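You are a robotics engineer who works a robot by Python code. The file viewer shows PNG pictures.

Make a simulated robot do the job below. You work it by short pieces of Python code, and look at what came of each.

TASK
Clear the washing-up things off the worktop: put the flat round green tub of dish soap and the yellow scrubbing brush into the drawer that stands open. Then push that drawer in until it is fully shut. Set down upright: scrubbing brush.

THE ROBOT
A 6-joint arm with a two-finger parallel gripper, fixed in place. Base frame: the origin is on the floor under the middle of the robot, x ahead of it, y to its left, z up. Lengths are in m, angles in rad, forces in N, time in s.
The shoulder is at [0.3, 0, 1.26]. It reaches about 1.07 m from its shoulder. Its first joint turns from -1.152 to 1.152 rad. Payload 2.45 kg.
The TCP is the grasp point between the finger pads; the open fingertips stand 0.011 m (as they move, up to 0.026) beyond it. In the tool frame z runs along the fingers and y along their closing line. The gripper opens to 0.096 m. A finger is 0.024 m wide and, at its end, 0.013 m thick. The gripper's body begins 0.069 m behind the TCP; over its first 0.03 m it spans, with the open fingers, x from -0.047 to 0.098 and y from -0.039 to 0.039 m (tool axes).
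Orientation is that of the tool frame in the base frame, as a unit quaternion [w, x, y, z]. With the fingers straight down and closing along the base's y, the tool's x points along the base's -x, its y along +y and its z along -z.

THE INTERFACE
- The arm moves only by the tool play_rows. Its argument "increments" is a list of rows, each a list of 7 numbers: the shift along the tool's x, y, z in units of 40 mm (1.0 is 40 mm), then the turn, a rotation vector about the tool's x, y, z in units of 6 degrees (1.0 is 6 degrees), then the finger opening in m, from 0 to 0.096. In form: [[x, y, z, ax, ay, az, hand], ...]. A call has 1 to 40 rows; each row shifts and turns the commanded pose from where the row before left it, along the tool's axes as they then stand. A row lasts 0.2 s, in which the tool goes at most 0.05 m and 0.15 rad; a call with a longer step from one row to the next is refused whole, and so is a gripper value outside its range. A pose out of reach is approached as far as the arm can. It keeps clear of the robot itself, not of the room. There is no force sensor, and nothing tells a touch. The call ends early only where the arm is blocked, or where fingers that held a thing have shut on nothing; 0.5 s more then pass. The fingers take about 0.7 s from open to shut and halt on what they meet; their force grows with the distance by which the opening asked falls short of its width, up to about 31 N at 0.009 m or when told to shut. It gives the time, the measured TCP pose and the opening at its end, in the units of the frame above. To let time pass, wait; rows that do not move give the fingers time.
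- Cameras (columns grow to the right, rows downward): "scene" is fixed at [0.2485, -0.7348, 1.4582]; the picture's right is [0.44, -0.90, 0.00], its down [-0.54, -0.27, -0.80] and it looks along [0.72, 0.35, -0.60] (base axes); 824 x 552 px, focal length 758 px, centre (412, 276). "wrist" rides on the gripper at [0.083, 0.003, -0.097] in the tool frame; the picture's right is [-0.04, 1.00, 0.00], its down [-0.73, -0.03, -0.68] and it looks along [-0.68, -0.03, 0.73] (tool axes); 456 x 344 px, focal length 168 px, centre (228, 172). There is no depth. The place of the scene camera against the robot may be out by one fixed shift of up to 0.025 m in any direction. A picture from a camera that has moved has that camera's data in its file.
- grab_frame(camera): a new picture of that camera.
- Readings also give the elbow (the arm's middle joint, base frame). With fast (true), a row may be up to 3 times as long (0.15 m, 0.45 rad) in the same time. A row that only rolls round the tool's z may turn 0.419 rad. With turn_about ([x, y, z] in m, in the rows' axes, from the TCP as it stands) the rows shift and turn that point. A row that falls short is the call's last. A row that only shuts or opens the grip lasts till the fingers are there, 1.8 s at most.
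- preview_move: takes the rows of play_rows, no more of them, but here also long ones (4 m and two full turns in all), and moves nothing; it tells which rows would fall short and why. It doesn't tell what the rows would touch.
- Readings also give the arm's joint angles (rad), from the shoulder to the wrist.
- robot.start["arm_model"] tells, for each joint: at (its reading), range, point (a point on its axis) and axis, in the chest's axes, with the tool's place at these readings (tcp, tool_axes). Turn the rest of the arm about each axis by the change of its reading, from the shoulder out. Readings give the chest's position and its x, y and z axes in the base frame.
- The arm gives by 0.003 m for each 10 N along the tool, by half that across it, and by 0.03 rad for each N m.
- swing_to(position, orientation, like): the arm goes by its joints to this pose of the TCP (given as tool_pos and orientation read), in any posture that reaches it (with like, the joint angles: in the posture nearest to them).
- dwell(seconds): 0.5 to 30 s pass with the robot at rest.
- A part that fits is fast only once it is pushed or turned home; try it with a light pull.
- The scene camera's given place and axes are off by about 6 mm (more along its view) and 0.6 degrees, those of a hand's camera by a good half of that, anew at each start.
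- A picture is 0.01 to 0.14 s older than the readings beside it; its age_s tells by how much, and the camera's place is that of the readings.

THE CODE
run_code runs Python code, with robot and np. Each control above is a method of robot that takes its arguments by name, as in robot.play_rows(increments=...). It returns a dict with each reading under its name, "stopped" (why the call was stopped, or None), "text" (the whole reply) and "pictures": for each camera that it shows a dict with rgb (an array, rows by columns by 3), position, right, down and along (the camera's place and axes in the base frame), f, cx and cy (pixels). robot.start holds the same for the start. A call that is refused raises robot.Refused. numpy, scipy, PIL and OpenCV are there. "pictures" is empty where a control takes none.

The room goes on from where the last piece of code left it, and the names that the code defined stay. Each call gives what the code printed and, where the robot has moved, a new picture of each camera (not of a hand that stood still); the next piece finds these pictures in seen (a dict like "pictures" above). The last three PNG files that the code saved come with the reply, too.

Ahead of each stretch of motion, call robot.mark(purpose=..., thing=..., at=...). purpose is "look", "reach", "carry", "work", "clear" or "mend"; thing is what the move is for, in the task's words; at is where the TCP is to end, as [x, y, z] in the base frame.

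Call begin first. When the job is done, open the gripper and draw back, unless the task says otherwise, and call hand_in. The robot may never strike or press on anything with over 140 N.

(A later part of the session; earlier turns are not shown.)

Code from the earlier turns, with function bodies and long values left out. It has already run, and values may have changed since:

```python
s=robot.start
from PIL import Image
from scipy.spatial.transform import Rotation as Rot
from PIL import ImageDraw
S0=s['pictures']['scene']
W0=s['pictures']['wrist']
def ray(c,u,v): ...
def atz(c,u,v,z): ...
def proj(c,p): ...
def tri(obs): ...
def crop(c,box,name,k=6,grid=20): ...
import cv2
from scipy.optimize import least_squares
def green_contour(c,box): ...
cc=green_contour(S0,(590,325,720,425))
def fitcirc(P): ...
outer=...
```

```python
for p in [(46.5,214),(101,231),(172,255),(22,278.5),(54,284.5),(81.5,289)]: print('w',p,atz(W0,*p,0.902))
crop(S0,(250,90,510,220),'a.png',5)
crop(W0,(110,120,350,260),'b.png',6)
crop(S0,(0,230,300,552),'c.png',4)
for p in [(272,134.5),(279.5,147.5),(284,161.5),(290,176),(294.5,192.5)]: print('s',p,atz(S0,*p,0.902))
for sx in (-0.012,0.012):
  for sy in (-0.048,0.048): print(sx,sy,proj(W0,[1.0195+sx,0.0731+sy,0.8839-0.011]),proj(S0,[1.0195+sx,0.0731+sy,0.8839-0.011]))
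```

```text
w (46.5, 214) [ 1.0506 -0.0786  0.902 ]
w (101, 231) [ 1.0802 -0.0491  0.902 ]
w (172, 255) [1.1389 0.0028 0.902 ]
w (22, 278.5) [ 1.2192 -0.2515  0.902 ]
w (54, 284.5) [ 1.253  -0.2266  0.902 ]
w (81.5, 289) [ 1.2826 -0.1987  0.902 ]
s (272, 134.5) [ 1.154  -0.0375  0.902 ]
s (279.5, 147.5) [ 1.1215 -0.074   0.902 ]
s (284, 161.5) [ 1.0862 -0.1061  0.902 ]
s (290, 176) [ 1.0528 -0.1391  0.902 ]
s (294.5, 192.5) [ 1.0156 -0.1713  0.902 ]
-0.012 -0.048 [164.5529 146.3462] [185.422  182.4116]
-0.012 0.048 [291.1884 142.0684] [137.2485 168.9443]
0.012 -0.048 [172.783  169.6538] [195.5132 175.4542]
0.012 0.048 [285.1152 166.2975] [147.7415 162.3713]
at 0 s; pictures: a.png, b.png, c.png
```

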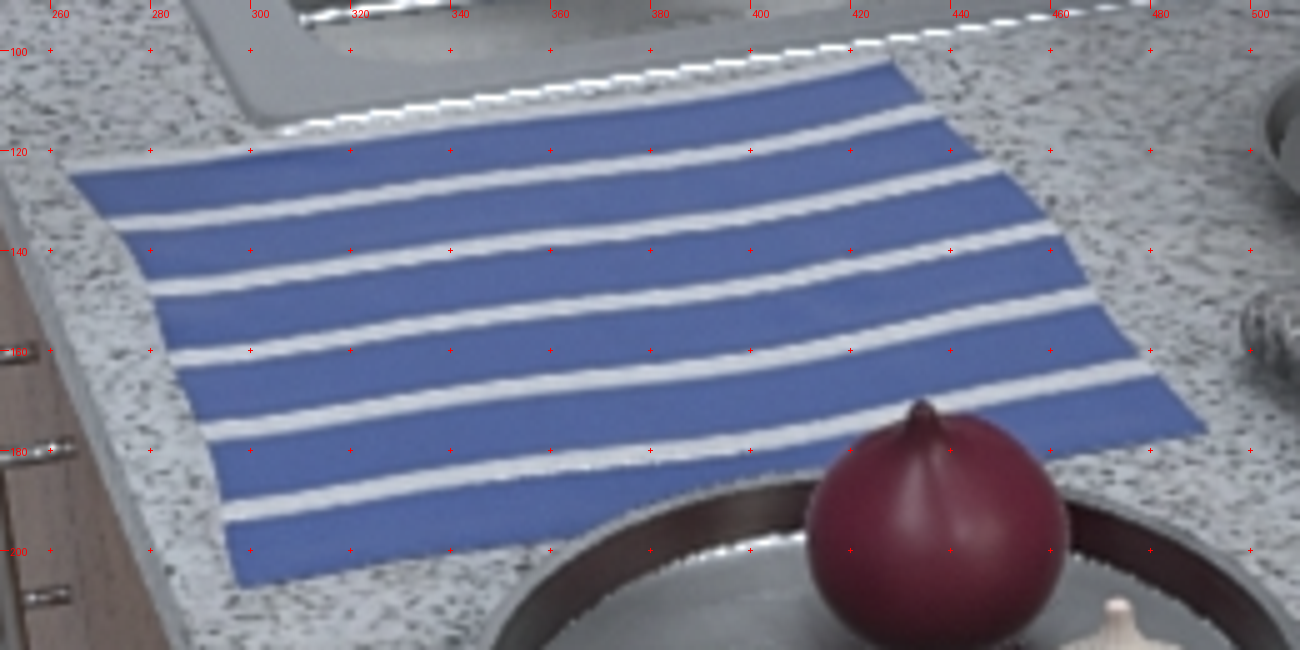

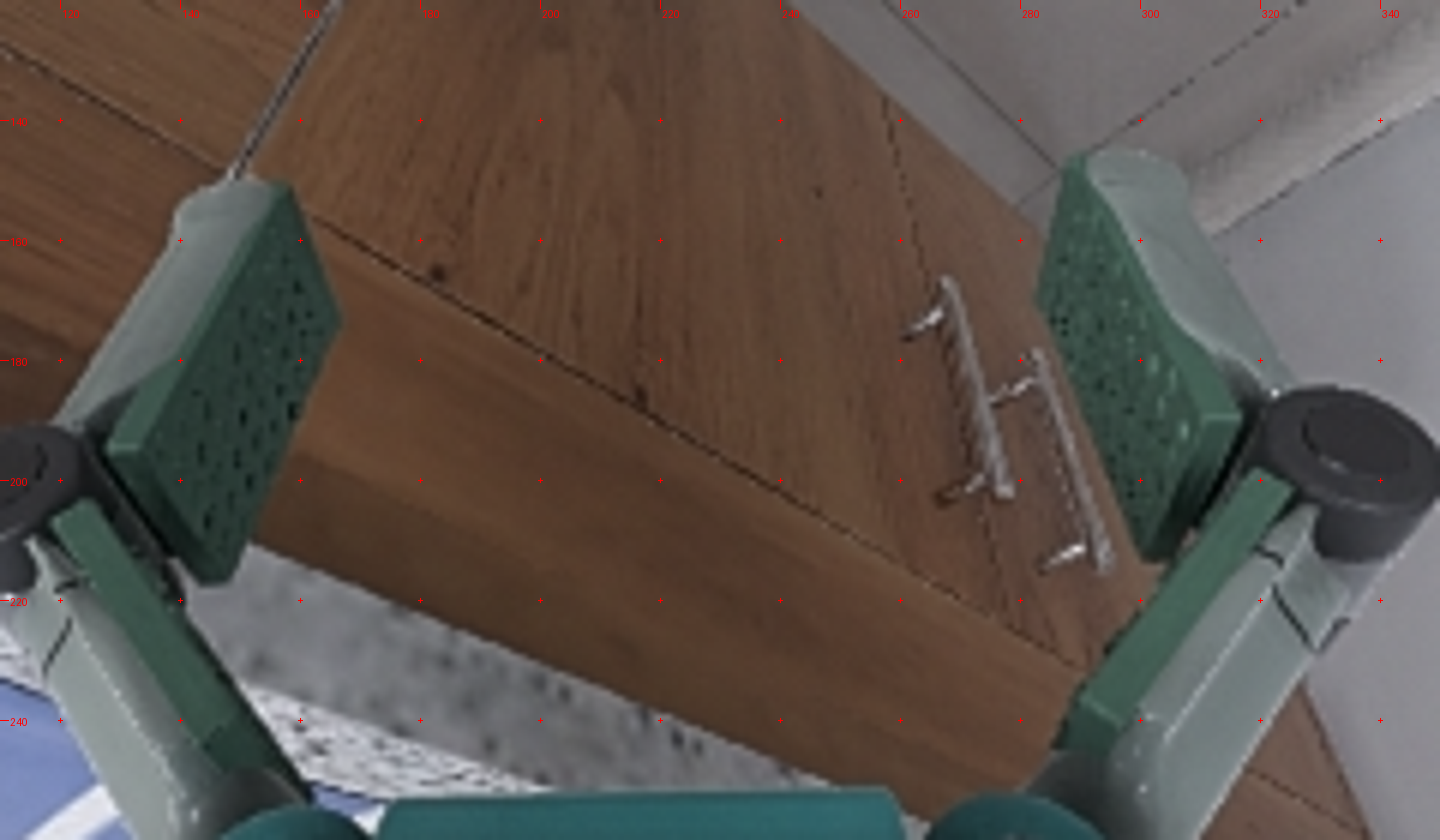

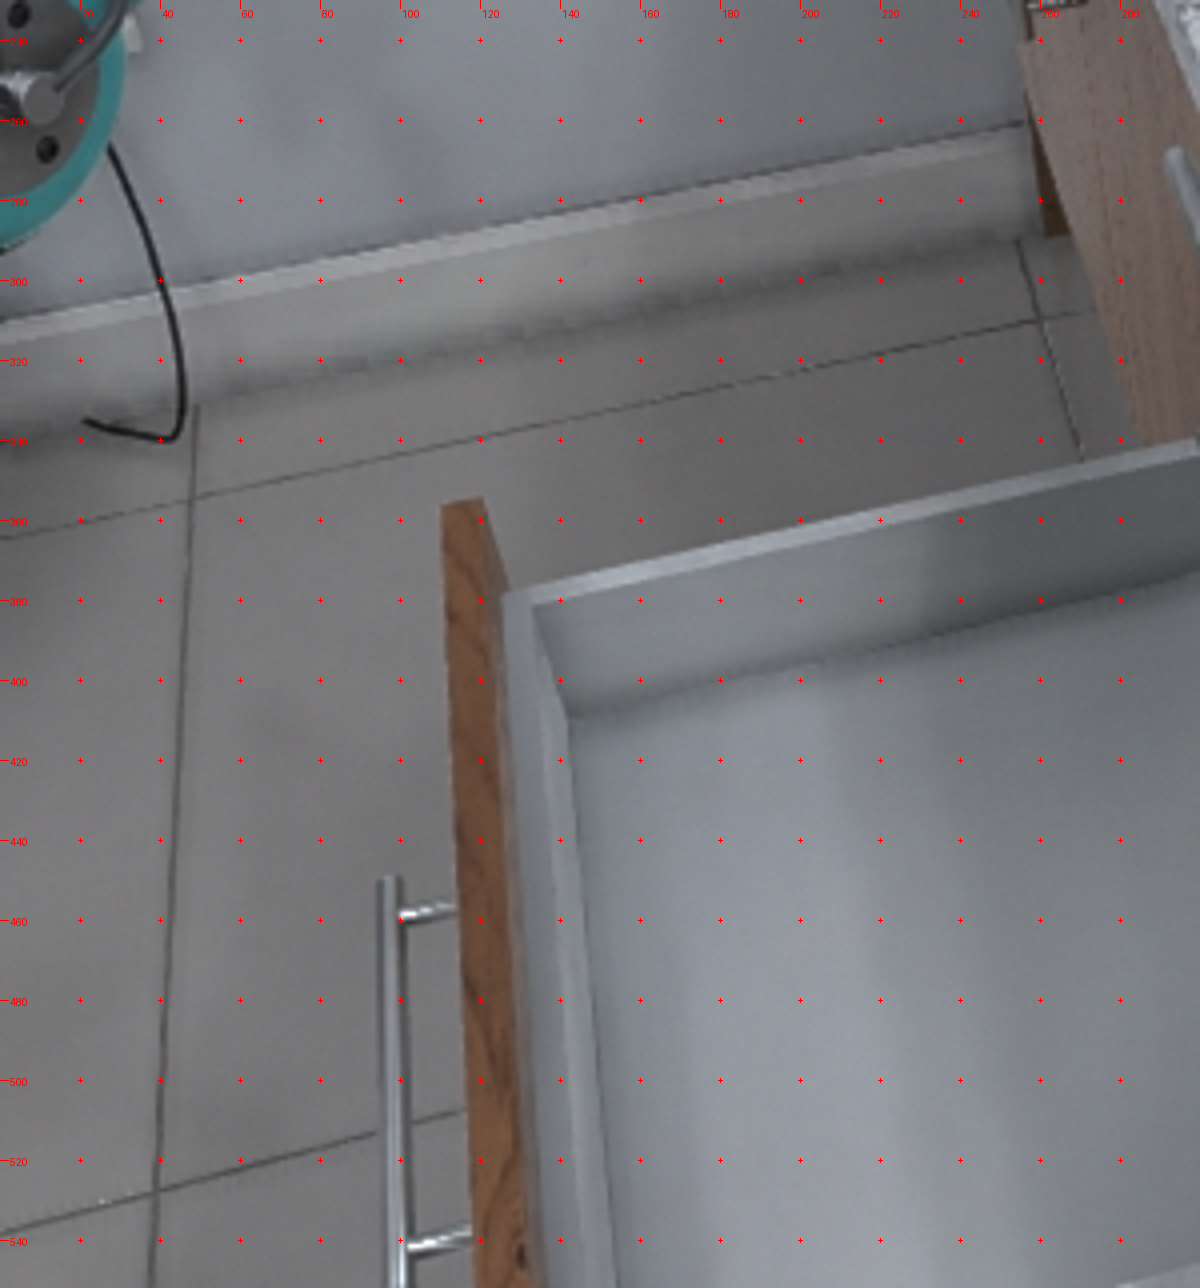

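```python
def q2R(q): return Rot.from_quat([q[1],q[2],q[3],q[0]]).as_matrix()
def R2q(R): x=Rot.from_matrix(R).as_quat(); return [x[3],x[0],x[1],x[2]]
W0['tp']=np.array(s['tool_pos']);W0['tR']=q2R(s['orientation']);W0['kind']='w';S0['kind']='s'
def corr(c,x):
    c2=dict(c)
    if c['kind']=='s':
        dR=Rot.from_rotvec(x[3:6]).as_matrix(); c2['position']=c['position']+x[:3]
    else:
        dR=Rot.from_rotvec(c['tR']@x[9:12]).as_matrix(); c2['position']=c['position']+c['tR']@x[6:9]
    for k in('right','down','along'): c2[k]=dR@c[k]
    return c2
# points: name: (obs list, constraint)
PTS={
'h1end':([(S0,293.5,268.5),(W0,14.5,90)],None),
'h2end':([(S0,302,337.5),(W0,90,64)],None),
'h2post':([(S0,317,342.3),(W0,71.5,73.5)],None),
'd1top':([(S0,246,174),(W0,277.5,202)],None),
'd1bot':([(S0,256,239),(W0,267.5,166.5)],None),
'd2top':([(S0,240,155),(W0,294.3,214.5)],None),
'd1p1':([(S0,265,179.5),(W0,267,203)],None),
'd1p2':([(S0,271.5,228.7),(W0,260.8,175.8)],None),
'd2p1':([(S0,257.5,160),(W0,283.7,214.6)],None),
'tile':([(S0,259.7,309.7),(W0,286.5,148)],'floor'),
'tile2':([(S0,47.7,354.5),(W0,385,77.7)],'floor'),
'st4':([(S0,290,176),(W0,46.5,214)],'cloth'),
'st3':([(S0,284,161.5),(W0,101,231)],'cloth'),
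'st4b':([(S0,468.7,148.7),(W0,22,278.7)],'cloth'),
'st3b':([(S0,461.3,135.2),(W0,54,284.5)],'cloth'),
'st2b':([(S0,449.5,123),(W0,81.5,289)],'cloth'),
}
# finger corners: in tool frame (sx,sy)
FING=[(W0,W0,1,-1,158,150.5,0.0963),(W0,W0,-1,-1,167,173.3,0.0963),(W0,W0,1,1,287.5,145.8,0.0963),(W0,W0,-1,1,282.5,169.7,0.0963),
      (S0,W0,1,1,145.5,168.7,0.0963),(S0,W0,-1,1,155.7,162.3,0.0963)]
def BA(PTS,FING,x0=None):
    names=list(PTS)
    P0=np.array([tri(PTS[n][0])[0] for n in names])
    def res(v):
        x=v[:12]; zt=v[12]; fw,fz,fg=v[13:16]; P=v[16:].reshape(-1,3)
        r=list(x[:3]/0.013)+list(x[3:6]/0.008)+list(x[6:9]/0.003)+list(x[9:12]/0.005)+[(fw-0.012)/0.001,(fz-0.011)/0.001,fg/0.001]
        cache={}
        def C(c):
            if id(c) not in cache: cache[id(c)]=corr(c,x)
            return cache[id(c)]
        for n,p in zip(names,P):
            for c,u,w in PTS[n][0]: r+=list((proj(C(c),p)-[u,w])/0.6)
            if PTS[n][1]=='floor': r.append(p[2]/0.002)
            if PTS[n][1]=='cloth': r.append((p[2]-zt-0.002)/0.001)
            if PTS[n][1]=='top': r.append((p[2]-zt)/0.0003)
        for c,t,sx,sy,u,w,g in FING:
            p=t['tp']+t['tR']@[sx*fw,sy*(g/2+fg),fz]; r+=list((proj(C(c),p)-[u,w])/0.6)
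        return np.array(r)
    o=least_squares(res,np.r_[np.zeros(12),0.88,0.012,0.011,0,P0.ravel()],loss='soft_l1',x_scale=0.01)
    cov=np.linalg.inv(o.jac.T@o.jac)
    print('cal',o.x[:16],'\nsd',np.sqrt(np.diag(cov))[:16],'cost',o.cost)
    return o.x[:12],o.x[12],dict(zip(names,o.x[16:].reshape(-1,3)))
X,ZT,PP=BA(PTS,FING)
for n in PP: print(n,PP[n],[np.round(proj(corr(c,X),PP[n])-[u,v],1) for c,u,v in PTS[n][0]])
S=corr(S0,X);W=corr(W0,X)
print([atz(S,u,v,ZT) for u,v in [(203,8),(250,125),(303,260),(341,343),(380,440),(426,550)]])
print([atz(W,u,v,ZT) for u,v in [(2,181.5),(80,208),(200,250.5)]])
print([atz(S,u,v,0) for u,v in [(259.7,309.7),(47.7,354.5),(39.5,528)]],atz(W,223,86,0))
```

```text
cal [-0.0174  0.0063  0.0027  0.001  -0.0021 -0.0033  0.0008  0.0036  0.0032
 -0.0009  0.0004 -0.0005  0.8792  0.0118  0.0108  0.0004] 
sd [0.0087 0.0083 0.0054 0.0034 0.0036 0.0043 0.0013 0.0006 0.0019 0.0033
 0.0035 0.0036 0.002  0.0003 0.001  0.0008] cost 18.408127339378186
h1end [ 0.9867 -0.1597  0.7783] [array([-0.4,  0.7]), array([-0.1,  0.5])]
h2end [ 0.9873 -0.1601  0.6389] [array([-0.5,  0.4]), array([-0.2,  0.8])]
h2post [ 0.9883 -0.1906  0.6418] [array([ 0.7, -0.6]), array([ 0.3, -6.9])]
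d1top [1.358  0.2144 0.6637] [array([-0.1,  0.3]), array([-0. ,  0.6])]
d1bot [1.3565 0.2122 0.4985] [array([-0.1,  0.1]), array([-0.1,  0.2])]
d2top [1.4282 0.2816 0.6613] [array([ 0. , -0.1]), array([-0. , -0.2])]
d1p1 [1.3891 0.1901 0.6413] [array([ 0., -0.]), array([ 0., -0.])]
d1p2 [1.3856 0.1874 0.5166] [array([ 0., -0.]), array([ 0., -0.])]
d2p1 [1.4551 0.2561 0.6422] [array([ 0. , -0.3]), array([-0. , -0.5])]
tile [1.6279 0.4645 0.0002] [array([0.1, 0.2]), array([0.3, 0.2])]
tile2 [ 1.2021  0.8879 -0.0001] [array([-0. , -0.1]), array([-0.1, -0.1])]
st4 [ 1.0746 -0.1083  0.8816] [array([0. , 0.3]), array([0.1, 0.1])]
st3 [ 1.1111 -0.073   0.8813] [array([0. , 0.1]), array([0., 0.])]
st4b [ 1.2817 -0.3207  0.881 ] [array([-0. , -0.1]), array([-0., -0.])]
st3b [ 1.3225 -0.2902  0.8808] [array([-0. , -0.2]), array([-0.1, -0. ])]
st2b [ 1.3558 -0.2538  0.8812] [array([ 0. , -0.1]), array([-0. , -0.1])]
[array([1.6805, 0.5398, 0.8792]), array([1.2   , 0.0571, 0.8792]), array([ 0.8979, -0.2443,  0.8792]), array([ 0.7786, -0.3716,  0.8792]), array([ 0.6711, -0.479 ,  0.8792]), array([ 0.5798, -0.5722,  0.8792])]
[array([ 1.0297, -0.1132,  0.8792]), array([ 1.0691, -0.0718,  0.8792]), array([1.174 , 0.0316, 0.8792])]
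[array([1.6285, 0.4654, 0.    ]), array([1.2016, 0.8876, 0.    ]), array([0.7801, 0.4608, 0.    ])] [ 1.2088  0.0428 -0.    ]
at 0 s; pictures: none, as the robot has not moved
```

```python
th=np.radians(45.3)
Av=np.array([np.cos(th),np.sin(th),0]);Nv=np.array([np.sin(th),-np.cos(th),0]);Zv=np.array([0,0,1.])
RC=np.c_[Nv,Av,Zv]   # counter frame (n,a,z) -> base
def c_(p): return RC.T@np.array(p)
def b_(p): return RC@np.array(p,float)
def atn(c,u,v,n):
    o,d=ray(c,u,v); return c_(o+d*(n-o@Nv)/(d@Nv))
def ata(c,u,v,a):
    o,d=ray(c,u,v); return c_(o+d*(a-o@Av)/(d@Av))
def cz(c,u,v,z): return c_(atz(c,u,v,z))
for n in PP: print(n,c_(PP[n]))
print('edge',[cz(S,u,v,ZT) for u,v in [(203,8),(250,125),(303,260),(341,343),(380,440),(426,550)]])
print('shoulder',c_([0.3,0,1.26]))
nf=0.852
print('W fronts',[atn(W,u,v,nf) for u,v in [(166,119),(149,148.5),(2,63),(93,65),(177,99),(170,92),(192,77),(71.5,73.5)]])
print('S fronts',[atn(S,u,v,nf) for u,v in [(391.5,530),(390.5,487),(354.5,409.5),(350,420)]])
for z in (0.54,0.56,0.58): print('front top',z,[cz(S,u,v,z) for u,v in [(110,356.3),(120.6,354.2),(118.5,551),(131,551)]])
for z in (0.5,0.52,0.54): print('wall top',z,[cz(S,u,v,z) for u,v in [(125.5,378),(133,381.5),(260,348),(260,352.5),(386,520),(388,526)]],[cz(W,u,v,z) for u,v in [(216,0),(226,0),(153,105),(157,109)]])
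for z in (0.48,0.5,0.52): print('handle',z,[cz(S,u,v,z) for u,v in [(97.3,449.5),(99,458.5),(100,541.5)]])
print('h1',[cz(S,u,v,0.779) for u,v in [(293.5,268.5),(325.5,353)]],'h2',[cz(S,u,v,0.639) for u,v in [(302,337.5),(333,425)]])
```

```text
h1end [0.8137 0.5805 0.7783]
h2end [0.8144 0.5807 0.6389]
h2post [0.8365 0.5597 0.6418]
d1top [0.8144 1.1076 0.6637]
d1bot [0.815  1.105  0.4985]
d2top [0.8171 1.2048 0.6613]
d1p1 [0.8537 1.1122 0.6413]
d1p2 [0.8531 1.1078 0.5166]
d2p1 [0.8541 1.2055 0.6422]
tile [0.8304 1.4752 0.0002]
tile2 [ 0.2298  1.4767 -0.0001]
st4 [0.84   0.6789 0.8816]
st3 [0.8411 0.7296 0.8813]
st4b [1.1367 0.6736 0.881 ]
st3b [1.1442 0.724  0.8808]
st2b [1.1423 0.7733 0.8812]
edge [array([0.8148, 1.5658, 0.8792]), array([0.8128, 0.8846, 0.8792]), array([0.8101, 0.4579, 0.8792]), array([0.8148, 0.2835, 0.8792]), array([0.8139, 0.1316, 0.8792]), array([0.8146, 0.0011, 0.8792])]
shoulder [0.2132 0.211  1.26  ]
W fronts [array([0.852 , 0.7279, 0.5785]), array([0.852 , 0.7291, 0.7053]), array([0.852 , 0.5183, 0.7067]), array([0.852 , 0.5585, 0.5703]), array([0.852 , 0.7253, 0.4447]), array([0.852 , 0.699 , 0.4364]), array([0.852 , 0.7301, 0.1752]), array([0.852 , 0.5596, 0.6377])]
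S fronts [array([0.852 , 0.2268, 0.5817]), array([0.852 , 0.2261, 0.6733]), array([0.852 , 0.3973, 0.642 ]), array([0.852 , 0.4323, 0.5836])]
front top 0.54 [array([0.4994, 0.7576, 0.54  ]), array([0.5174, 0.757 , 0.54  ]), array([0.4985, 0.3464, 0.54  ]), array([0.5146, 0.3408, 0.54  ])]
front top 0.56 [array([0.5033, 0.7334, 0.56  ]), array([0.5209, 0.7329, 0.56  ]), array([0.5024, 0.3312, 0.56  ]), array([0.5181, 0.3257, 0.56  ])]
front top 0.58 [array([0.5071, 0.7092, 0.58  ]), array([0.5243, 0.7087, 0.58  ]), array([0.5063, 0.3159, 0.58  ]), array([0.5216, 0.3105, 0.58  ])]
wall top 0.5 [array([0.5162, 0.7371, 0.5   ]), array([0.5284, 0.7235, 0.5   ]), array([0.7579, 0.7366, 0.5   ]), array([0.7556, 0.7242, 0.5   ]), array([0.8659, 0.2998, 0.5   ]), array([0.8655, 0.289 , 0.5   ])] [array([0.6069, 0.6815, 0.5   ]), array([0.5935, 0.6961, 0.5   ]), array([0.8868, 0.6829, 0.5   ]), array([0.8899, 0.6965, 0.5   ])]
wall top 0.52 [array([0.5195, 0.7144, 0.52  ]), array([0.5315, 0.701 , 0.52  ]), array([0.7562, 0.7139, 0.52  ]), array([0.754 , 0.7017, 0.52  ]), array([0.862 , 0.2862, 0.52  ]), array([0.8616, 0.2756, 0.52  ])] [array([0.607 , 0.6829, 0.52  ]), array([0.5941, 0.6969, 0.52  ]), array([0.8752, 0.6842, 0.52  ]), array([0.8781, 0.6973, 0.52  ])]
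wall top 0.54 [array([0.5229, 0.6916, 0.54  ]), array([0.5346, 0.6786, 0.54  ]), array([0.7545, 0.6911, 0.54  ]), array([0.7523, 0.6793, 0.54  ]), array([0.858 , 0.2725, 0.54  ]), array([0.8577, 0.2622, 0.54  ])] [array([0.607 , 0.6843, 0.54  ]), array([0.5948, 0.6977, 0.54  ]), array([0.8635, 0.6856, 0.54  ]), array([0.8663, 0.6981, 0.54  ])]
handle 0.48 [array([0.4612, 0.6009, 0.48  ]), array([0.4635, 0.5802, 0.48  ]), array([0.4619, 0.4176, 0.48  ])]
handle 0.5 [array([0.4656, 0.5814, 0.5   ]), array([0.4678, 0.5612, 0.5   ]), array([0.4662, 0.4018, 0.5   ])]
handle 0.52 [array([0.47  , 0.5619, 0.52  ]), array([0.4722, 0.5421, 0.52  ]), array([0.4706, 0.3861, 0.52  ])]
h1 [array([0.8145, 0.5809, 0.779 ]), array([0.8141, 0.3812, 0.779 ])] h2 [array([0.8153, 0.5812, 0.639 ]), array([0.8154, 0.3814, 0.639 ])]
at 0 s; pictures: none, as the robot has not moved
```

```python
print('floor',[ata(S,u,v,0.686) for u,v in [(142,409.5),(200,396),(260,382.7),(328,366)]])
print('bristle',[cz(S,u,v,ZT) for u,v in [(425,349),(478,339),(520,330),(533,320)]])
for z in (0.905,0.915,0.925): print('plate',z,[cz(S,u,v,z) for u,v in [(406,310),(418,329),(520,309),(540,290),(426.5,317),(521,294.5),(470,288.5)]])
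for z in (0.94,0.95,0.96): print('bar',z,[cz(S,u,v,z) for u,v in [(436,284),(506,270.5)]])
def circ(c,pts,z):
    P=np.array([cz(c,u,v,z) for u,v in pts]); return fitcirc(P)
for z in (0.905,0.91,0.915):print('tub',z,circ(S,outer,z))
print('tub bottom',circ(S,[(601,386),(607,399),(620,411),(640,420),(652,422.3),(690,413),(697,405)],ZT))
for z in (0.95,0.97,1.0):print('bowl',z,circ(S,[(581,548),(585,500),(610,457),(660,423),(725,413.5),(780,419),(822,432)],z))
print('plate',circ(S,[(343.5,228),(360,258),(420,277),(480,266),(514,232),(490,198),(400,186),(360,203)],0.90))
print('turmeric',circ(S,[(658,272),(690,254),(736,283),(700,298),(720,262)],0.925))
print('salt',circ(S,[(766,283),(788,268),(800,303),(815,277)],0.915))
print('chili',circ(S,[(726,243),(746,230),(777,249),(755,259)],0.915))
print('onion',cz(S,437,197,0.92),'garlic',cz(S,474,234,0.905),'spoon',cz(S,630,260,0.885),cz(S,562,217,0.885),'mortar',cz(S,612,115,0.97))
print('wall',cz(S,790,240,ZT),cz(S,574,77,ZT))
AM=s['arm_model'];CH=np.array(s['chest position']);CA=np.array(s['chest axes']).T
def FK(q,full=False):
    R=np.eye(3);t=np.zeros(3);pts=[]
    for i in range(7):
        ax=np.array(AM['axis'][i]);p=np.array(AM['point'][i])
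        pts.append(CH+CA@(R@p+t))
        if not ax.any(): continue
        Ri=Rot.from_rotvec(ax/np.linalg.norm(ax)*(q[i]-AM['at'][i])).as_matrix()
        t=R@(p-Ri@p)+t;R=R@Ri
    P=CH+CA@(R@np.array(AM['tcp'])+t);RR=CA@R@np.array(AM['tool_axes']).T
    return (P,RR,np.array(pts)) if full else (P,RR)
print(FK(s['joint angles'],True))
```

```text
floor [array([0.5342, 0.686 , 0.4638]), array([0.6353, 0.686 , 0.4633]), array([0.744 , 0.686 , 0.4611]), array([0.8735, 0.686 , 0.4627])]
bristle [array([0.902 , 0.2421, 0.8792]), array([0.9655, 0.2379, 0.8792]), array([1.018 , 0.2362, 0.8792]), array([1.0405, 0.2474, 0.8792])]
plate 0.905 [array([0.8942, 0.2853, 0.905 ]), array([0.896 , 0.2492, 0.905 ]), array([1.0191, 0.2434, 0.905 ]), array([1.0573, 0.2678, 0.905 ]), array([0.9122, 0.2657, 0.905 ]), array([1.0321, 0.2675, 0.905 ]), array([0.9796, 0.2982, 0.905 ])]
plate 0.915 [array([0.8903, 0.2738, 0.915 ]), array([0.8921, 0.2384, 0.915 ]), array([1.0129, 0.2326, 0.915 ]), array([1.0504, 0.2566, 0.915 ]), array([0.9079, 0.2545, 0.915 ]), array([1.0257, 0.2563, 0.915 ]), array([0.9742, 0.2865, 0.915 ])]
plate 0.925 [array([0.8864, 0.2622, 0.925 ]), array([0.8881, 0.2275, 0.925 ]), array([1.0068, 0.2219, 0.925 ]), array([1.0436, 0.2454, 0.925 ]), array([0.9037, 0.2433, 0.925 ]), array([1.0193, 0.2451, 0.925 ]), array([0.9687, 0.2747, 0.925 ])]
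bar 0.94 [array([0.9275, 0.2774, 0.94  ]), array([1.0131, 0.2746, 0.94  ])]
bar 0.95 [array([0.9227, 0.2653, 0.95  ]), array([1.0066, 0.2626, 0.95  ])]
bar 0.96 [array([0.9179, 0.2532, 0.96  ]), array([1.0001, 0.2505, 0.96  ])]
tub 0.905 (array([1.1063, 0.1057]), np.float64(0.054625853336316525), np.float64(0.0003500279033816012))
tub 0.91 (array([1.1024, 0.1016]), np.float64(0.05413454295784813), np.float64(0.0003468797174735686))
tub 0.915 (array([1.0986, 0.0974]), np.float64(0.05364323257937845), np.float64(0.00034373153156560263))
tub bottom (array([1.1067, 0.1061]), np.float64(0.050645566450693125), np.float64(0.0003853408982761141))
bowl 0.95 (array([ 1.0488, -0.1464]), np.float64(0.15450298892996953), np.float64(0.00044431182814377444))
bowl 0.97 (array([ 1.0343, -0.1546]), np.float64(0.14845495838651832), np.float64(0.0004269192098777131))
bowl 1.0 (array([ 1.0124, -0.1668]), np.float64(0.13938291257134247), np.float64(0.00040083028247850545))
plate (array([0.9829, 0.4501]), np.float64(0.11438080668327369), np.float64(0.00140351418107544))
turmeric (array([1.2311, 0.2098]), np.float64(0.04423289854974967), np.float64(0.0004353361756060368))
salt (array([1.3397, 0.1648]), np.float64(0.03421157708457879), np.float64(0.0004260699981202547))
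chili (array([1.3471, 0.2532]), np.float64(0.032051229588121906), np.float64(0.0010712850482285446))
onion [1.0087 0.4861 0.92  ] garlic [1.0303 0.4048 0.905 ] spoon [1.2108 0.3086 0.885 ] [1.1773 0.4309 0.885 ] mortar [1.3119 0.5447 0.97  ]
wall [1.4482 0.2836 0.8792] [1.4512 0.8881 0.8792]
(array([1.0191, 0.0714, 0.8864]), array([[-1.    ,  0.    ,  0.0019],
       [ 0.    ,  1.    ,  0.0002],
       [-0.0019,  0.0002, -1.    ]]), array([[ 0.3005, -0.0014,  1.3598],
       [ 0.3005, -0.0014,  1.2598],
       [ 0.3955,  0.0083,  1.1664],
       [ 0.6456,  0.0336,  0.9777],
       [ 0.7767,  0.0469,  0.9942],
       [ 1.0186,  0.0714,  1.108 ],
       [ 1.0188,  0.0714,  1.038 ]]))
at 0 s; pictures: none, as the robot has not moved
```

```python
LO=np.array([r[0] for r in AM['range']]);HI=np.array([r[1] for r in AM['range']]);IDX=[0,1,3,4,5,6]
def ori(head,lean,roll):
    "counter frame: head from n toward a, lean from straight down (outward), roll about tool z; roll 0 = camera toward robot/below"
    R0=np.array([[-1,0,0],[0,1,0],[0,0,-1.]])
    return RC@Rot.from_euler('z',head,degrees=True).as_matrix()@Rot.from_euler('y',-lean,degrees=True).as_matrix()@R0@Rot.from_euler('z',roll,degrees=True).as_matrix()
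def IK(P,R,q0):
    q0=np.array(q0,float)
    def f(v):
        q=np.zeros(7);q[IDX]=v;p,r=FK(q)
        return np.r_[p-P,0.3*Rot.from_matrix(r@R.T).as_rotvec()]
    lo=LO.copy();lo[3]=0.2
    o=least_squares(f,np.clip(q0[IDX],lo[IDX]+1e-4,HI[IDX]-1e-4),bounds=(lo[IDX],HI[IDX]))
    q=np.zeros(7);q[IDX]=o.x
    return q,np.linalg.norm(o.fun)
def show(name,p,h,l,r,q0):
    q,e=IK(b_(p),ori(h,l,r),q0);pts=FK(q,True)[2]
    print(name,p,(h,l,r),np.round(q,2),'err %.4f'%e,'elbow',np.round(c_(pts[3]),3),'wrist',np.round(c_(pts[5]),3));return q
for sg in (1,-1):
  for h in (0,4):
    q=show('hook',(1.166,0.106,0.905),h,45,180*sg,[0.9,1,0,0.6,0,-0.8,2.9*sg])
    q=show('hookend',(0.88,0.106,0.905),h,35,180*sg,q)
  q=show('pinch',(0.785,0.106,0.893),0,90,90*sg,[0.9,0,0,2,0,-0.3,1.5*sg])
  q=show('pinch',(0.785,0.106,0.893),-10,90,90*sg,q)
  q=show('prepinch',(0.735,0.106,0.893),0,90,90*sg,q)
  q=show('place',(0.72,0.42,0.51),20,50,90*sg,q)
for l in (35,40,45,50):
    show('hook',(1.166,0.106,0.905),2,l,180,[0.9,1,0,0.6,0,-0.8,-2.9])
```

```text
hook (1.166, 0.106, 0.905) (0, 45, 180) [ 0.91  1.04  0.    0.61  0.12 -0.88  2.97] err 0.0000 elbow [0.616 0.158 1.07 ] wrist [1.009 0.106 1.062]
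hookend (0.88, 0.106, 0.905) (0, 35, 180) [ 0.97  0.41  0.    1.84  0.11 -1.65  2.99] err 0.0000 elbow [0.427 0.169 0.869] wrist [0.753 0.106 1.087]
hook (1.166, 0.106, 0.905) (4, 45, 180) [ 0.92  1.05  0.    0.59  0.2  -0.88  2.86] err 0.0000 elbow [0.617 0.152 1.074] wrist [1.01  0.095 1.062]
hookend (0.88, 0.106, 0.905) (4, 35, 180) [ 0.99  0.42  0.    1.84  0.16 -1.66  2.93] err 0.0000 elbow [0.428 0.166 0.87 ] wrist [0.753 0.097 1.087]
pinch (0.785, 0.106, 0.893) (0, 90, 90) [ 1.07 -0.15  0.    2.02  0.78 -0.42  0.83] err 0.0000 elbow [0.191 0.218 0.813] wrist [0.563 0.106 0.893]
pinch (0.785, 0.106, 0.893) (-10, 90, 90) [ 0.97 -0.16  0.    2.04  0.03 -0.3   1.54] err 0.0000 elbow [0.184 0.216 0.814] wrist [0.567 0.145 0.893]
prepinch (0.735, 0.106, 0.893) (0, 90, 90) [ 1.12 -0.26  0.    2.12  0.88 -0.44  0.74] err 0.0000 elbow [0.145 0.235 0.819] wrist [0.513 0.106 0.893]
place (0.72, 0.42, 0.51) (20, 50, 90) [ 0.37 -0.06  0.    1.32 -0.13 -0.39  1.73] err 0.0000 elbow [0.228 0.216 0.813] wrist [0.56  0.362 0.652]
hook (1.166, 0.106, 0.905) (0, 45, -180) [ 0.85  1.23  0.    0.2  -0.14 -0.66 -3.  ] err 0.0536 elbow [0.647 0.178 1.151] wrist [1.031 0.149 1.055]
hookend (0.88, 0.106, 0.905) (0, 35, -180) [ 0.87  1.26  0.    0.2  -0.11 -1.28 -3.  ] err 0.2456 elbow [0.649 0.17  1.162] wrist [1.035 0.134 1.077]
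hook (1.166, 0.106, 0.905) (4, 45, -180) [ 0.85  1.23  0.    0.2  -0.16 -0.64 -3.  ] err 0.0719 elbow [0.647 0.181 1.149] wrist [1.031 0.156 1.052]
hookend (0.88, 0.106, 0.905) (4, 35, -180) [ 0.86  1.26  0.    0.2  -0.12 -1.27 -3.  ] err 0.2522 elbow [0.649 0.175 1.161] wrist [1.035 0.144 1.075]
pinch (0.785, 0.106, 0.893) (0, 90, -90) [ 1.07 -0.15  0.    2.02  0.78 -0.42 -2.31] err 0.0000 elbow [0.191 0.218 0.813] wrist [0.563 0.106 0.893]
pinch (0.785, 0.106, 0.893) (-10, 90, -90) [ 0.97 -0.16  0.    2.04  0.04 -0.3  -1.6 ] err 0.0000 elbow [0.184 0.216 0.814] wrist [0.567 0.144 0.893]
prepinch (0.735, 0.106, 0.893) (0, 90, -90) [ 1.12 -0.26  0.    2.12  0.88 -0.44 -2.4 ] err 0.0000 elbow [0.145 0.235 0.819] wrist [0.513 0.106 0.893]
place (0.72, 0.42, 0.51) (20, 50, -90) [ 0.37 -0.06  0.    1.32 -0.13 -0.39 -1.41] err 0.0000 elbow [0.228 0.216 0.813] wrist [0.56  0.362 0.652]
hook (1.166, 0.106, 0.905) (2, 35, 180) [ 0.85  1.26  0.    0.2  -0.14 -0.83 -3.  ] err 0.0651 elbow [0.65  0.182 1.164] wrist [1.037 0.156 1.08 ]
hook (1.166, 0.106, 0.905) (2, 40, 180) [ 0.85  1.25  0.    0.2  -0.15 -0.74 -3.  ] err 0.0631 elbow [0.649 0.181 1.157] wrist [1.035 0.154 1.068]
hook (1.166, 0.106, 0.905) (2, 45, 180) [ 0.85  1.23  0.    0.2  -0.15 -0.65 -3.  ] err 0.0627 elbow [0.647 0.18  1.15 ] wrist [1.031 0.152 1.054]
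hook (1.166, 0.106, 0.905) (2, 50, 180) [ 0.85  1.02  0.    0.61 -0.13 -0.74 -3.  ] err 0.0644 elbow [0.614 0.182 1.06 ] wrist [1.009 0.155 1.04 ]
at 0 s; pictures: none, as the robot has not moved
```

```python
from scipy.interpolate import PchipInterpolator,CubicSpline
def ext(g): return 0.026-0.015*(max(g/2-0.008,0)/0.04)**2
def sdbox(P,lo,hi):
    lo=np.array(lo);hi=np.array(hi);d=np.maximum(lo-P,P-hi)
    return np.linalg.norm(np.maximum(d,0),axis=1)+np.minimum(d.max(1),0)
def sdcyl(P,c,r,z0,z1):
    d=np.c_[np.linalg.norm(P[:,:2]-c,axis=1)-r,np.maximum(z0-P[:,2],P[:,2]-z1)]
    return np.linalg.norm(np.maximum(d,0),axis=1)+np.minimum(d.max(1),0)
ENV={'top':('b',(0.813,-1,0.85),(1.45,1.6,0.88)),'cab':('b',(0.85,-1,0.57),(1.45,1.6,0.85)),
'h1':('b',(0.808,0.38,0.773),(0.85,0.582,0.785)),'h2':('b',(0.808,0.38,0.633),(0.85,0.582,0.645)),
'front':('b',(0.503,0.228,0.43),(0.522,0.73,0.568)),'wf':('b',(0.52,0.263,0.45),(0.535,0.698,0.534)),
'wn':('b',(0.52,0.263,0.45),(0.9,0.275,0.534)),'wfar':('b',(0.52,0.686,0.45),(0.9,0.698,0.534)),'floor':('b',(0.52,0.263,0.45),(1.0,0.698,0.463)),
'h3':('b',(0.46,0.38,0.494),(0.503,0.582,0.506)),
'brush':('b',(0.888,0.232,0.88),(1.056,0.292,0.965)),'tub':('c',(1.106,0.106),0.0547,0.88,0.906),
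'bowl':('c',(1.04,-0.15),0.157,0.88,0.98),'plate':('c',(0.983,0.45),0.116,0.88,0.905),'onion':('c',(1.01,0.486),0.04,0.88,0.975),
'turm':('c',(1.231,0.21),0.046,0.88,0.93),'salt':('c',(1.34,0.165),0.036,0.88,0.92),'wall':('b',(1.45,-1,0),(1.6,1.6,2))}
def hand_pts(g):
    e=ext(g);L=[]
    for sy in(-1,1):
        for x in(-0.012,0,0.012):
            for y in(0,0.013):
                for z in np.linspace(e-0.04,e,9): L.append((x,sy*(g/2+y),z,0))
            L.append((x*0.7,sy*(g/2+0.014),e-0.043,0.009))
            L.append((x*0.5,sy*(g/2+0.034)/2,(e-0.043-0.069)/2,0.008))
    for x in(-0.047,0,0.047):
        for y in(-0.039,0,0.039):
            for z in(-0.069,-0.1,-0.13): L.append((x,y,z,0))
    for y in(-0.025,0.025):
        for z in(-0.069,-0.125): L.append((0.1,y,z,0))
    for z in(-0.15,-0.185,-0.222): L.append((0,0,z,0.052))
    return np.array(L)
def clear(P,R,g,q,skip=(),extra=None):
    H=hand_pts(g)
    if extra is not None: H=np.r_[H,extra]
    pts=P+H[:,:3]@R.T;rad=H[:,3]
    J=FK(q,True)[2]
    for i,j,r in((1,3,0.065),(3,4,0.06),(4,5,0.055)):
        seg=np.linspace(J[i],J[j],8);pts=np.r_[pts,seg];rad=np.r_[rad,[r]*8]
    C=pts@RC;out={}
    for k,v in ENV.items():
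        if k in skip: continue
        d=(sdbox(C,*v[1:]) if v[0]=='b' else sdcyl(C,*v[1:]))-rad
        out[k]=d.min()
    return out
CUR=np.r_[c_(s['tool_pos']),44.7,0,0,0.096];QC=np.array(s['joint angles'])
def pose(w): return b_(w[:3]),ori(*w[3:6])
def path(wps,N,knots=None,ramp=0.25):
    Wp=np.array([CUR]+[list(w) for w in wps],float)
    if knots is None:
        d=[max(np.linalg.norm(b[:3]-a[:3])/0.05,Rot.from_matrix(ori(*a[3:6]).T@ori(*b[3:6])).magnitude()/0.15,1e-3) for a,b in zip(Wp[:-1],Wp[1:])]
        knots=np.r_[0,np.cumsum(d)]
    knots=np.array(knots,float)/knots[-1]
    f=PchipInterpolator(knots,Wp)
    t=(np.arange(N)+0.5)/N;v=np.minimum(1,np.minimum(t,1-t)/ramp);v=np.sin(v*np.pi/2)
    return f(np.cumsum(v)/v.sum())
def rows_of(T,start=None):
    P,R=pose(CUR if start is None else start);rows=[]
    for w in T:
        P2,R2=pose(w)
        rows.append([*(R.T@(P2-P)/0.04),*(Rot.from_matrix(R.T@R2).as_rotvec()/np.radians(6)),float(np.clip(w[6],0,0.096))]);P,R=P2,R2
    return [[float(x) for x in r] for r in rows]
def check(T,skip=(),extra=None,verbose=False,prev=True):
    q=QC.copy();mins={};Q=[]
    for i,w in enumerate(T):
        P,R=pose(w);q,e=IK(P,R,q);Q.append(q)
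        if e>1e-3 or verbose: print(i,np.round(w,3),np.round(q,2),'err %.4f'%e)
        for k,d in clear(P,R,w[6],q,skip,extra).items():
            if k not in mins or d<mins[k][0]: mins[k]=(round(float(d),4),i)
    r=np.array(rows_of(T));Q=np.array(Q)
    print('max step %.3f turn %.3f'%(np.linalg.norm(r[:,:3],axis=1).max()*0.04,np.linalg.norm(r[:,3:6],axis=1).max()*np.radians(6)),'dq',np.abs(np.diff(np.r_[[QC],Q],axis=0)).max(0),'\nqmin',Q.min(0),'qmax',Q.max(0))
    print({k:v for k,v in mins.items() if v[0]<0.07})
    if prev and len(T)<=40: print(robot.preview_move(increments=rows_of(T))['text'])
LOG=[]
def tag(r,pics):
    for k,p in pics.items():
        p['kind']='s' if k=='scene' else 'w';p['tp']=np.array(r['tool_pos']);p['tR']=q2R(r['orientation']);p['gap']=r['finger_gap']
    return pics
def go(T):
    global CUR,QC,LAST
    r=robot.play_rows(increments=rows_of(T));LAST=r
    CUR=np.array(T[-1]);QC=np.array(r['joint angles'])
    P,R=pose(CUR)
    print(r['text']);print('stopped',r['stopped'],'pos(c)',c_(r['tool_pos']),'err',c_(np.array(r['tool_pos'])-P),'rot err',c_(Rot.from_matrix(q2R(r['orientation'])@R.T).as_rotvec()))
    LOG.append(r);return r
def snap():
    a=robot.grab_frame(camera='scene');b=robot.grab_frame(camera='wrist')
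    return tag(LAST,a['pictures'])['scene'],tag(LAST,b['pictures'])['wrist']
T=path([(0.735,0.62,0.985,34,24,45,0.09),(0.90,0.33,1.045,16,42,115,0.08),(1.14,0.112,0.985,4,47,180,0.074)],34,ramp=0.2)
check(T)
```

```text
2 [ 0.679  0.753  0.9   43.424  3.596  5.543  0.095] [-0.08  0.76  0.    1.32 -0.01 -2.01  0.2 ] err 0.0033
3 [ 0.683  0.74   0.911 42.489  6.135  9.574  0.095] [-0.07  0.73  0.    1.4  -0.01 -2.01  0.27] err 0.0055
4 [ 0.689  0.725  0.924 41.359  9.076 14.408  0.094] [-0.05  0.7   0.    1.48 -0.02 -2.01  0.35] err 0.0070
5 [ 0.696  0.707  0.937 40.087 12.204 19.802  0.093] [-0.03  0.67  0.    1.56 -0.03 -2.01  0.44] err 0.0076
6 [ 0.704  0.689  0.95  38.736 15.295 25.48   0.093] [-0.    0.65  0.    1.64 -0.03 -2.01  0.53] err 0.0072
7 [ 0.713  0.669  0.962 37.358 18.183 31.218  0.092] [ 0.03  0.63  0.    1.71 -0.04 -2.01  0.63] err 0.0062
8 [ 0.722  0.649  0.973 35.956 20.83  37.005  0.091] [ 0.06  0.61  0.    1.77 -0.04 -2.01  0.72] err 0.0046
9 [ 0.731  0.628  0.982 34.53  23.203 42.843  0.09 ] [ 0.09  0.6   0.    1.82 -0.04 -2.01  0.81] err 0.0027
max step 0.035 turn 0.134 dq [0.0516 0.0446 0.     0.1134 0.0159 0.0733 0.1035] 
qmin [-0.1012  0.552   0.      0.972  -0.0387 -2.0071  0.1145] qmax [ 0.9229  0.956   0.      2.0057  0.1718 -1.1248  2.9207]
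{'brush': (0.0196, 27), 'tub': (0.0579, 33), 'bowl': (0.0599, 33), 'turm': (0.0642, 33)}
would fall short: row 3, 5, 33, 34 (row 3: joint 5 at its end (1 is at the shoulder); short by 0.008 m and 0.035 rad; another posture of the arm reaches the last pose)
at 0 s; pictures: scene, wrist
```

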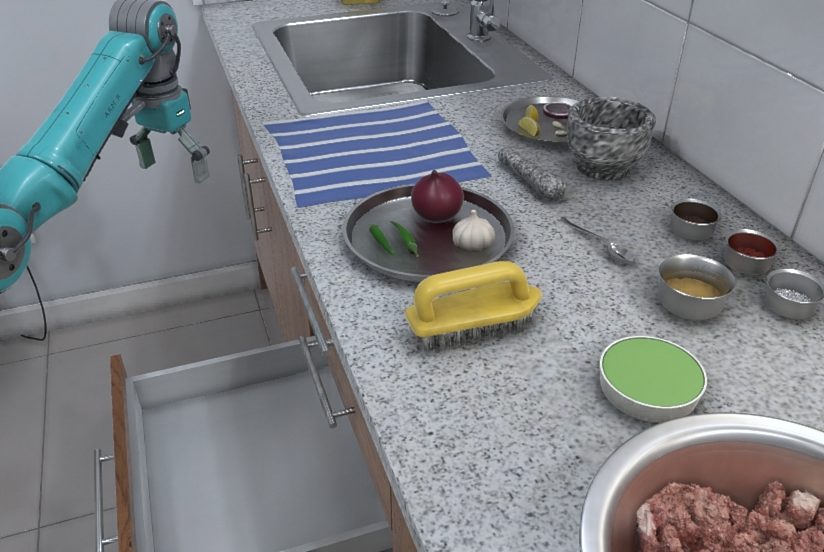

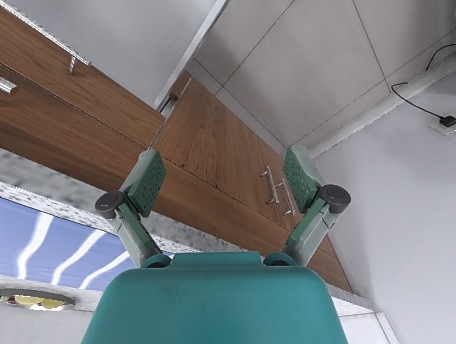

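```python
T=path([(0.72,0.68,0.945,38,24,30,0.092),(0.86,0.28,1.055,12,42,115,0.08),(1.0,0.145,1.05,6,44,152,0.076),(1.14,0.112,0.985,5,46,180,0.074)],34,ramp=0.2)
check(T)
for h in (4,6,8,10):
    T2=path([(0.72,0.68,0.945,38,24,30,0.092),(0.86,0.28,1.055,14,42,115,0.08),(1.0,0.145,1.05,h,44,152,0.076),(1.14,0.112,0.985,h,46,180,0.074),(1.172,0.108,0.905,h,46,180,0.074)],34,ramp=0.2)
    print(h);check(T2)
```

```text
max step 0.039 turn 0.137 dq [0.058  0.0487 0.     0.1378 0.0186 0.1002 0.1094] 
qmin [-0.1014  0.4989  0.      0.9546 -0.0441 -2.0005  0.1131] qmax [ 0.9275  0.9683  0.      2.1206  0.1836 -1.1401  2.901 ]
{'brush': (0.0449, 24), 'tub': (0.0578, 33), 'bowl': (0.0597, 32), 'turm': (0.0647, 33)}
every row is in reach
4
max step 0.050 turn 0.187 dq [0.0643 0.0717 0.     0.2132 0.0211 0.15   0.1621] 
qmin [-0.1013  0.4981  0.      0.5469 -0.0424 -2.0003  0.1138] qmax [ 0.9222  1.0696  0.      2.1179  0.2046 -0.8353  2.9207]
{'top': (0.0038, 33), 'cab': (0.0338, 33), 'brush': (0.0455, 22), 'tub': (0.0031, 33), 'bowl': (0.0471, 33), 'turm': (0.0193, 33)}
every row is in reach
6
max step 0.050 turn 0.186 dq [0.0638 0.0715 0.     0.2125 0.0214 0.1484 0.1574] 
qmin [-0.1013  0.4984  0.      0.5295 -0.0427 -2.0004  0.1137] qmax [ 0.9291  1.0782  0.      2.1189  0.2448 -0.836   2.8766]
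{'top': (0.0038, 33), 'cab': (0.0338, 33), 'brush': (0.0459, 22), 'tub': (0.0023, 33), 'bowl': (0.0435, 33), 'turm': (0.02, 33)}
every row is in reach
8
max step 0.050 turn 0.185 dq [0.0634 0.0715 0.     0.2119 0.0222 0.1467 0.1527] 
qmin [-0.1013  0.4988  0.      0.5079 -0.043  -2.0004  0.1136] qmax [ 0.936   1.0887  0.      2.1196  0.2849 -0.8363  2.8324]
{'top': (0.0038, 33), 'cab': (0.0338, 33), 'brush': (0.0465, 22), 'tub': (0.0021, 33), 'bowl': (0.04, 33), 'turm': (0.0208, 33)}
every row is in reach
10
max step 0.050 turn 0.183 dq [0.0633 0.0716 0.     0.2116 0.0251 0.1451 0.1478] 
qmin [-0.1013  0.4993  0.      0.4812 -0.0433 -2.0004  0.1136] qmax [ 0.9428  1.1018  0.      2.1202  0.3251 -0.8356  2.7882]
{'top': (0.0038, 33), 'cab': (0.0338, 33), 'brush': (0.0471, 22), 'tub': (0.001, 33), 'bowl': (0.0366, 33), 'turm': (0.0217, 33)}
every row is in reach
at 0 s; pictures: scene, wrist
```

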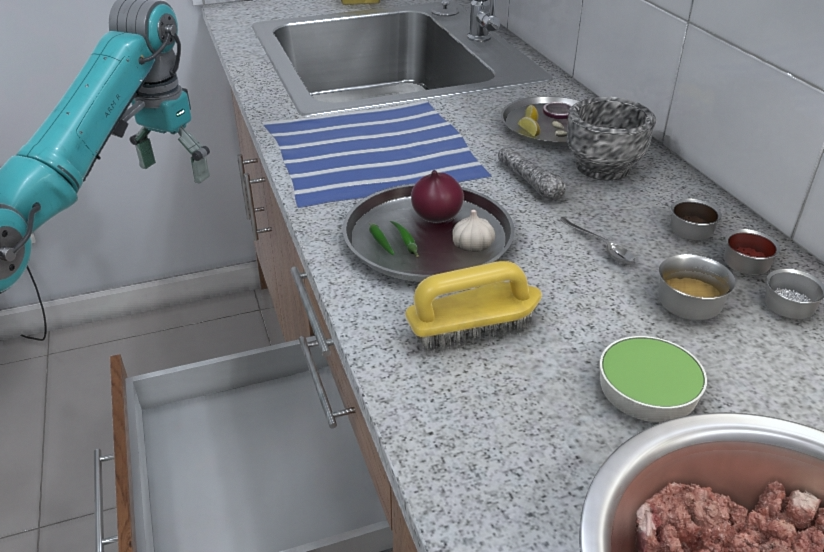

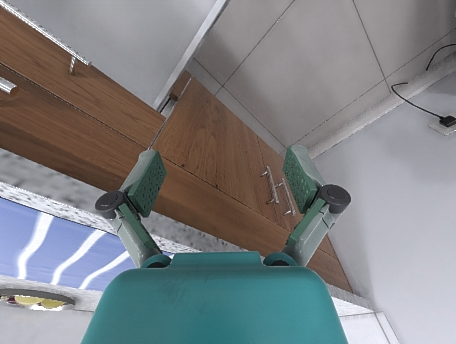

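```python
robot.mark(purpose="reach",thing="green tub of dish soap",at=[float(x) for x in b_(T[-1][:3])])
r=go(T)
S1,W1=snap()
crop(W1,(0,0,456,344),'a.png',3)
crop(S1,(520,150,824,450),'b.png',4)
```

```text
time_s: 7.8
tool_pos: [0.8866, -0.7199, 0.9851]
orientation: [0.132, 0.866, -0.314, 0.366]
finger_gap: 0.0758
joint angles: [0.929, 0.96, 0.0, 0.977, 0.185, -1.157, 2.902]
elbow: [0.5331, -0.3111, 1.0376]
joints allow a turn about the tool's z of: [0.0, -5.76]
chest position: [0.3028, -0.0003, 1.2599]
chest axes: [[1.0, 0.0, -0.0019], [0.0, 1.0, 0.001], [0.0019, -0.001, 1.0]]
stopped None pos(c) [1.1366 0.1119 0.9851] err [-0.0034 -0.0001  0.0001] rot err [ 0.0009  0.0037 -0.0023]
at 8 s; pictures: scene, wrist, a.png, b.png
```

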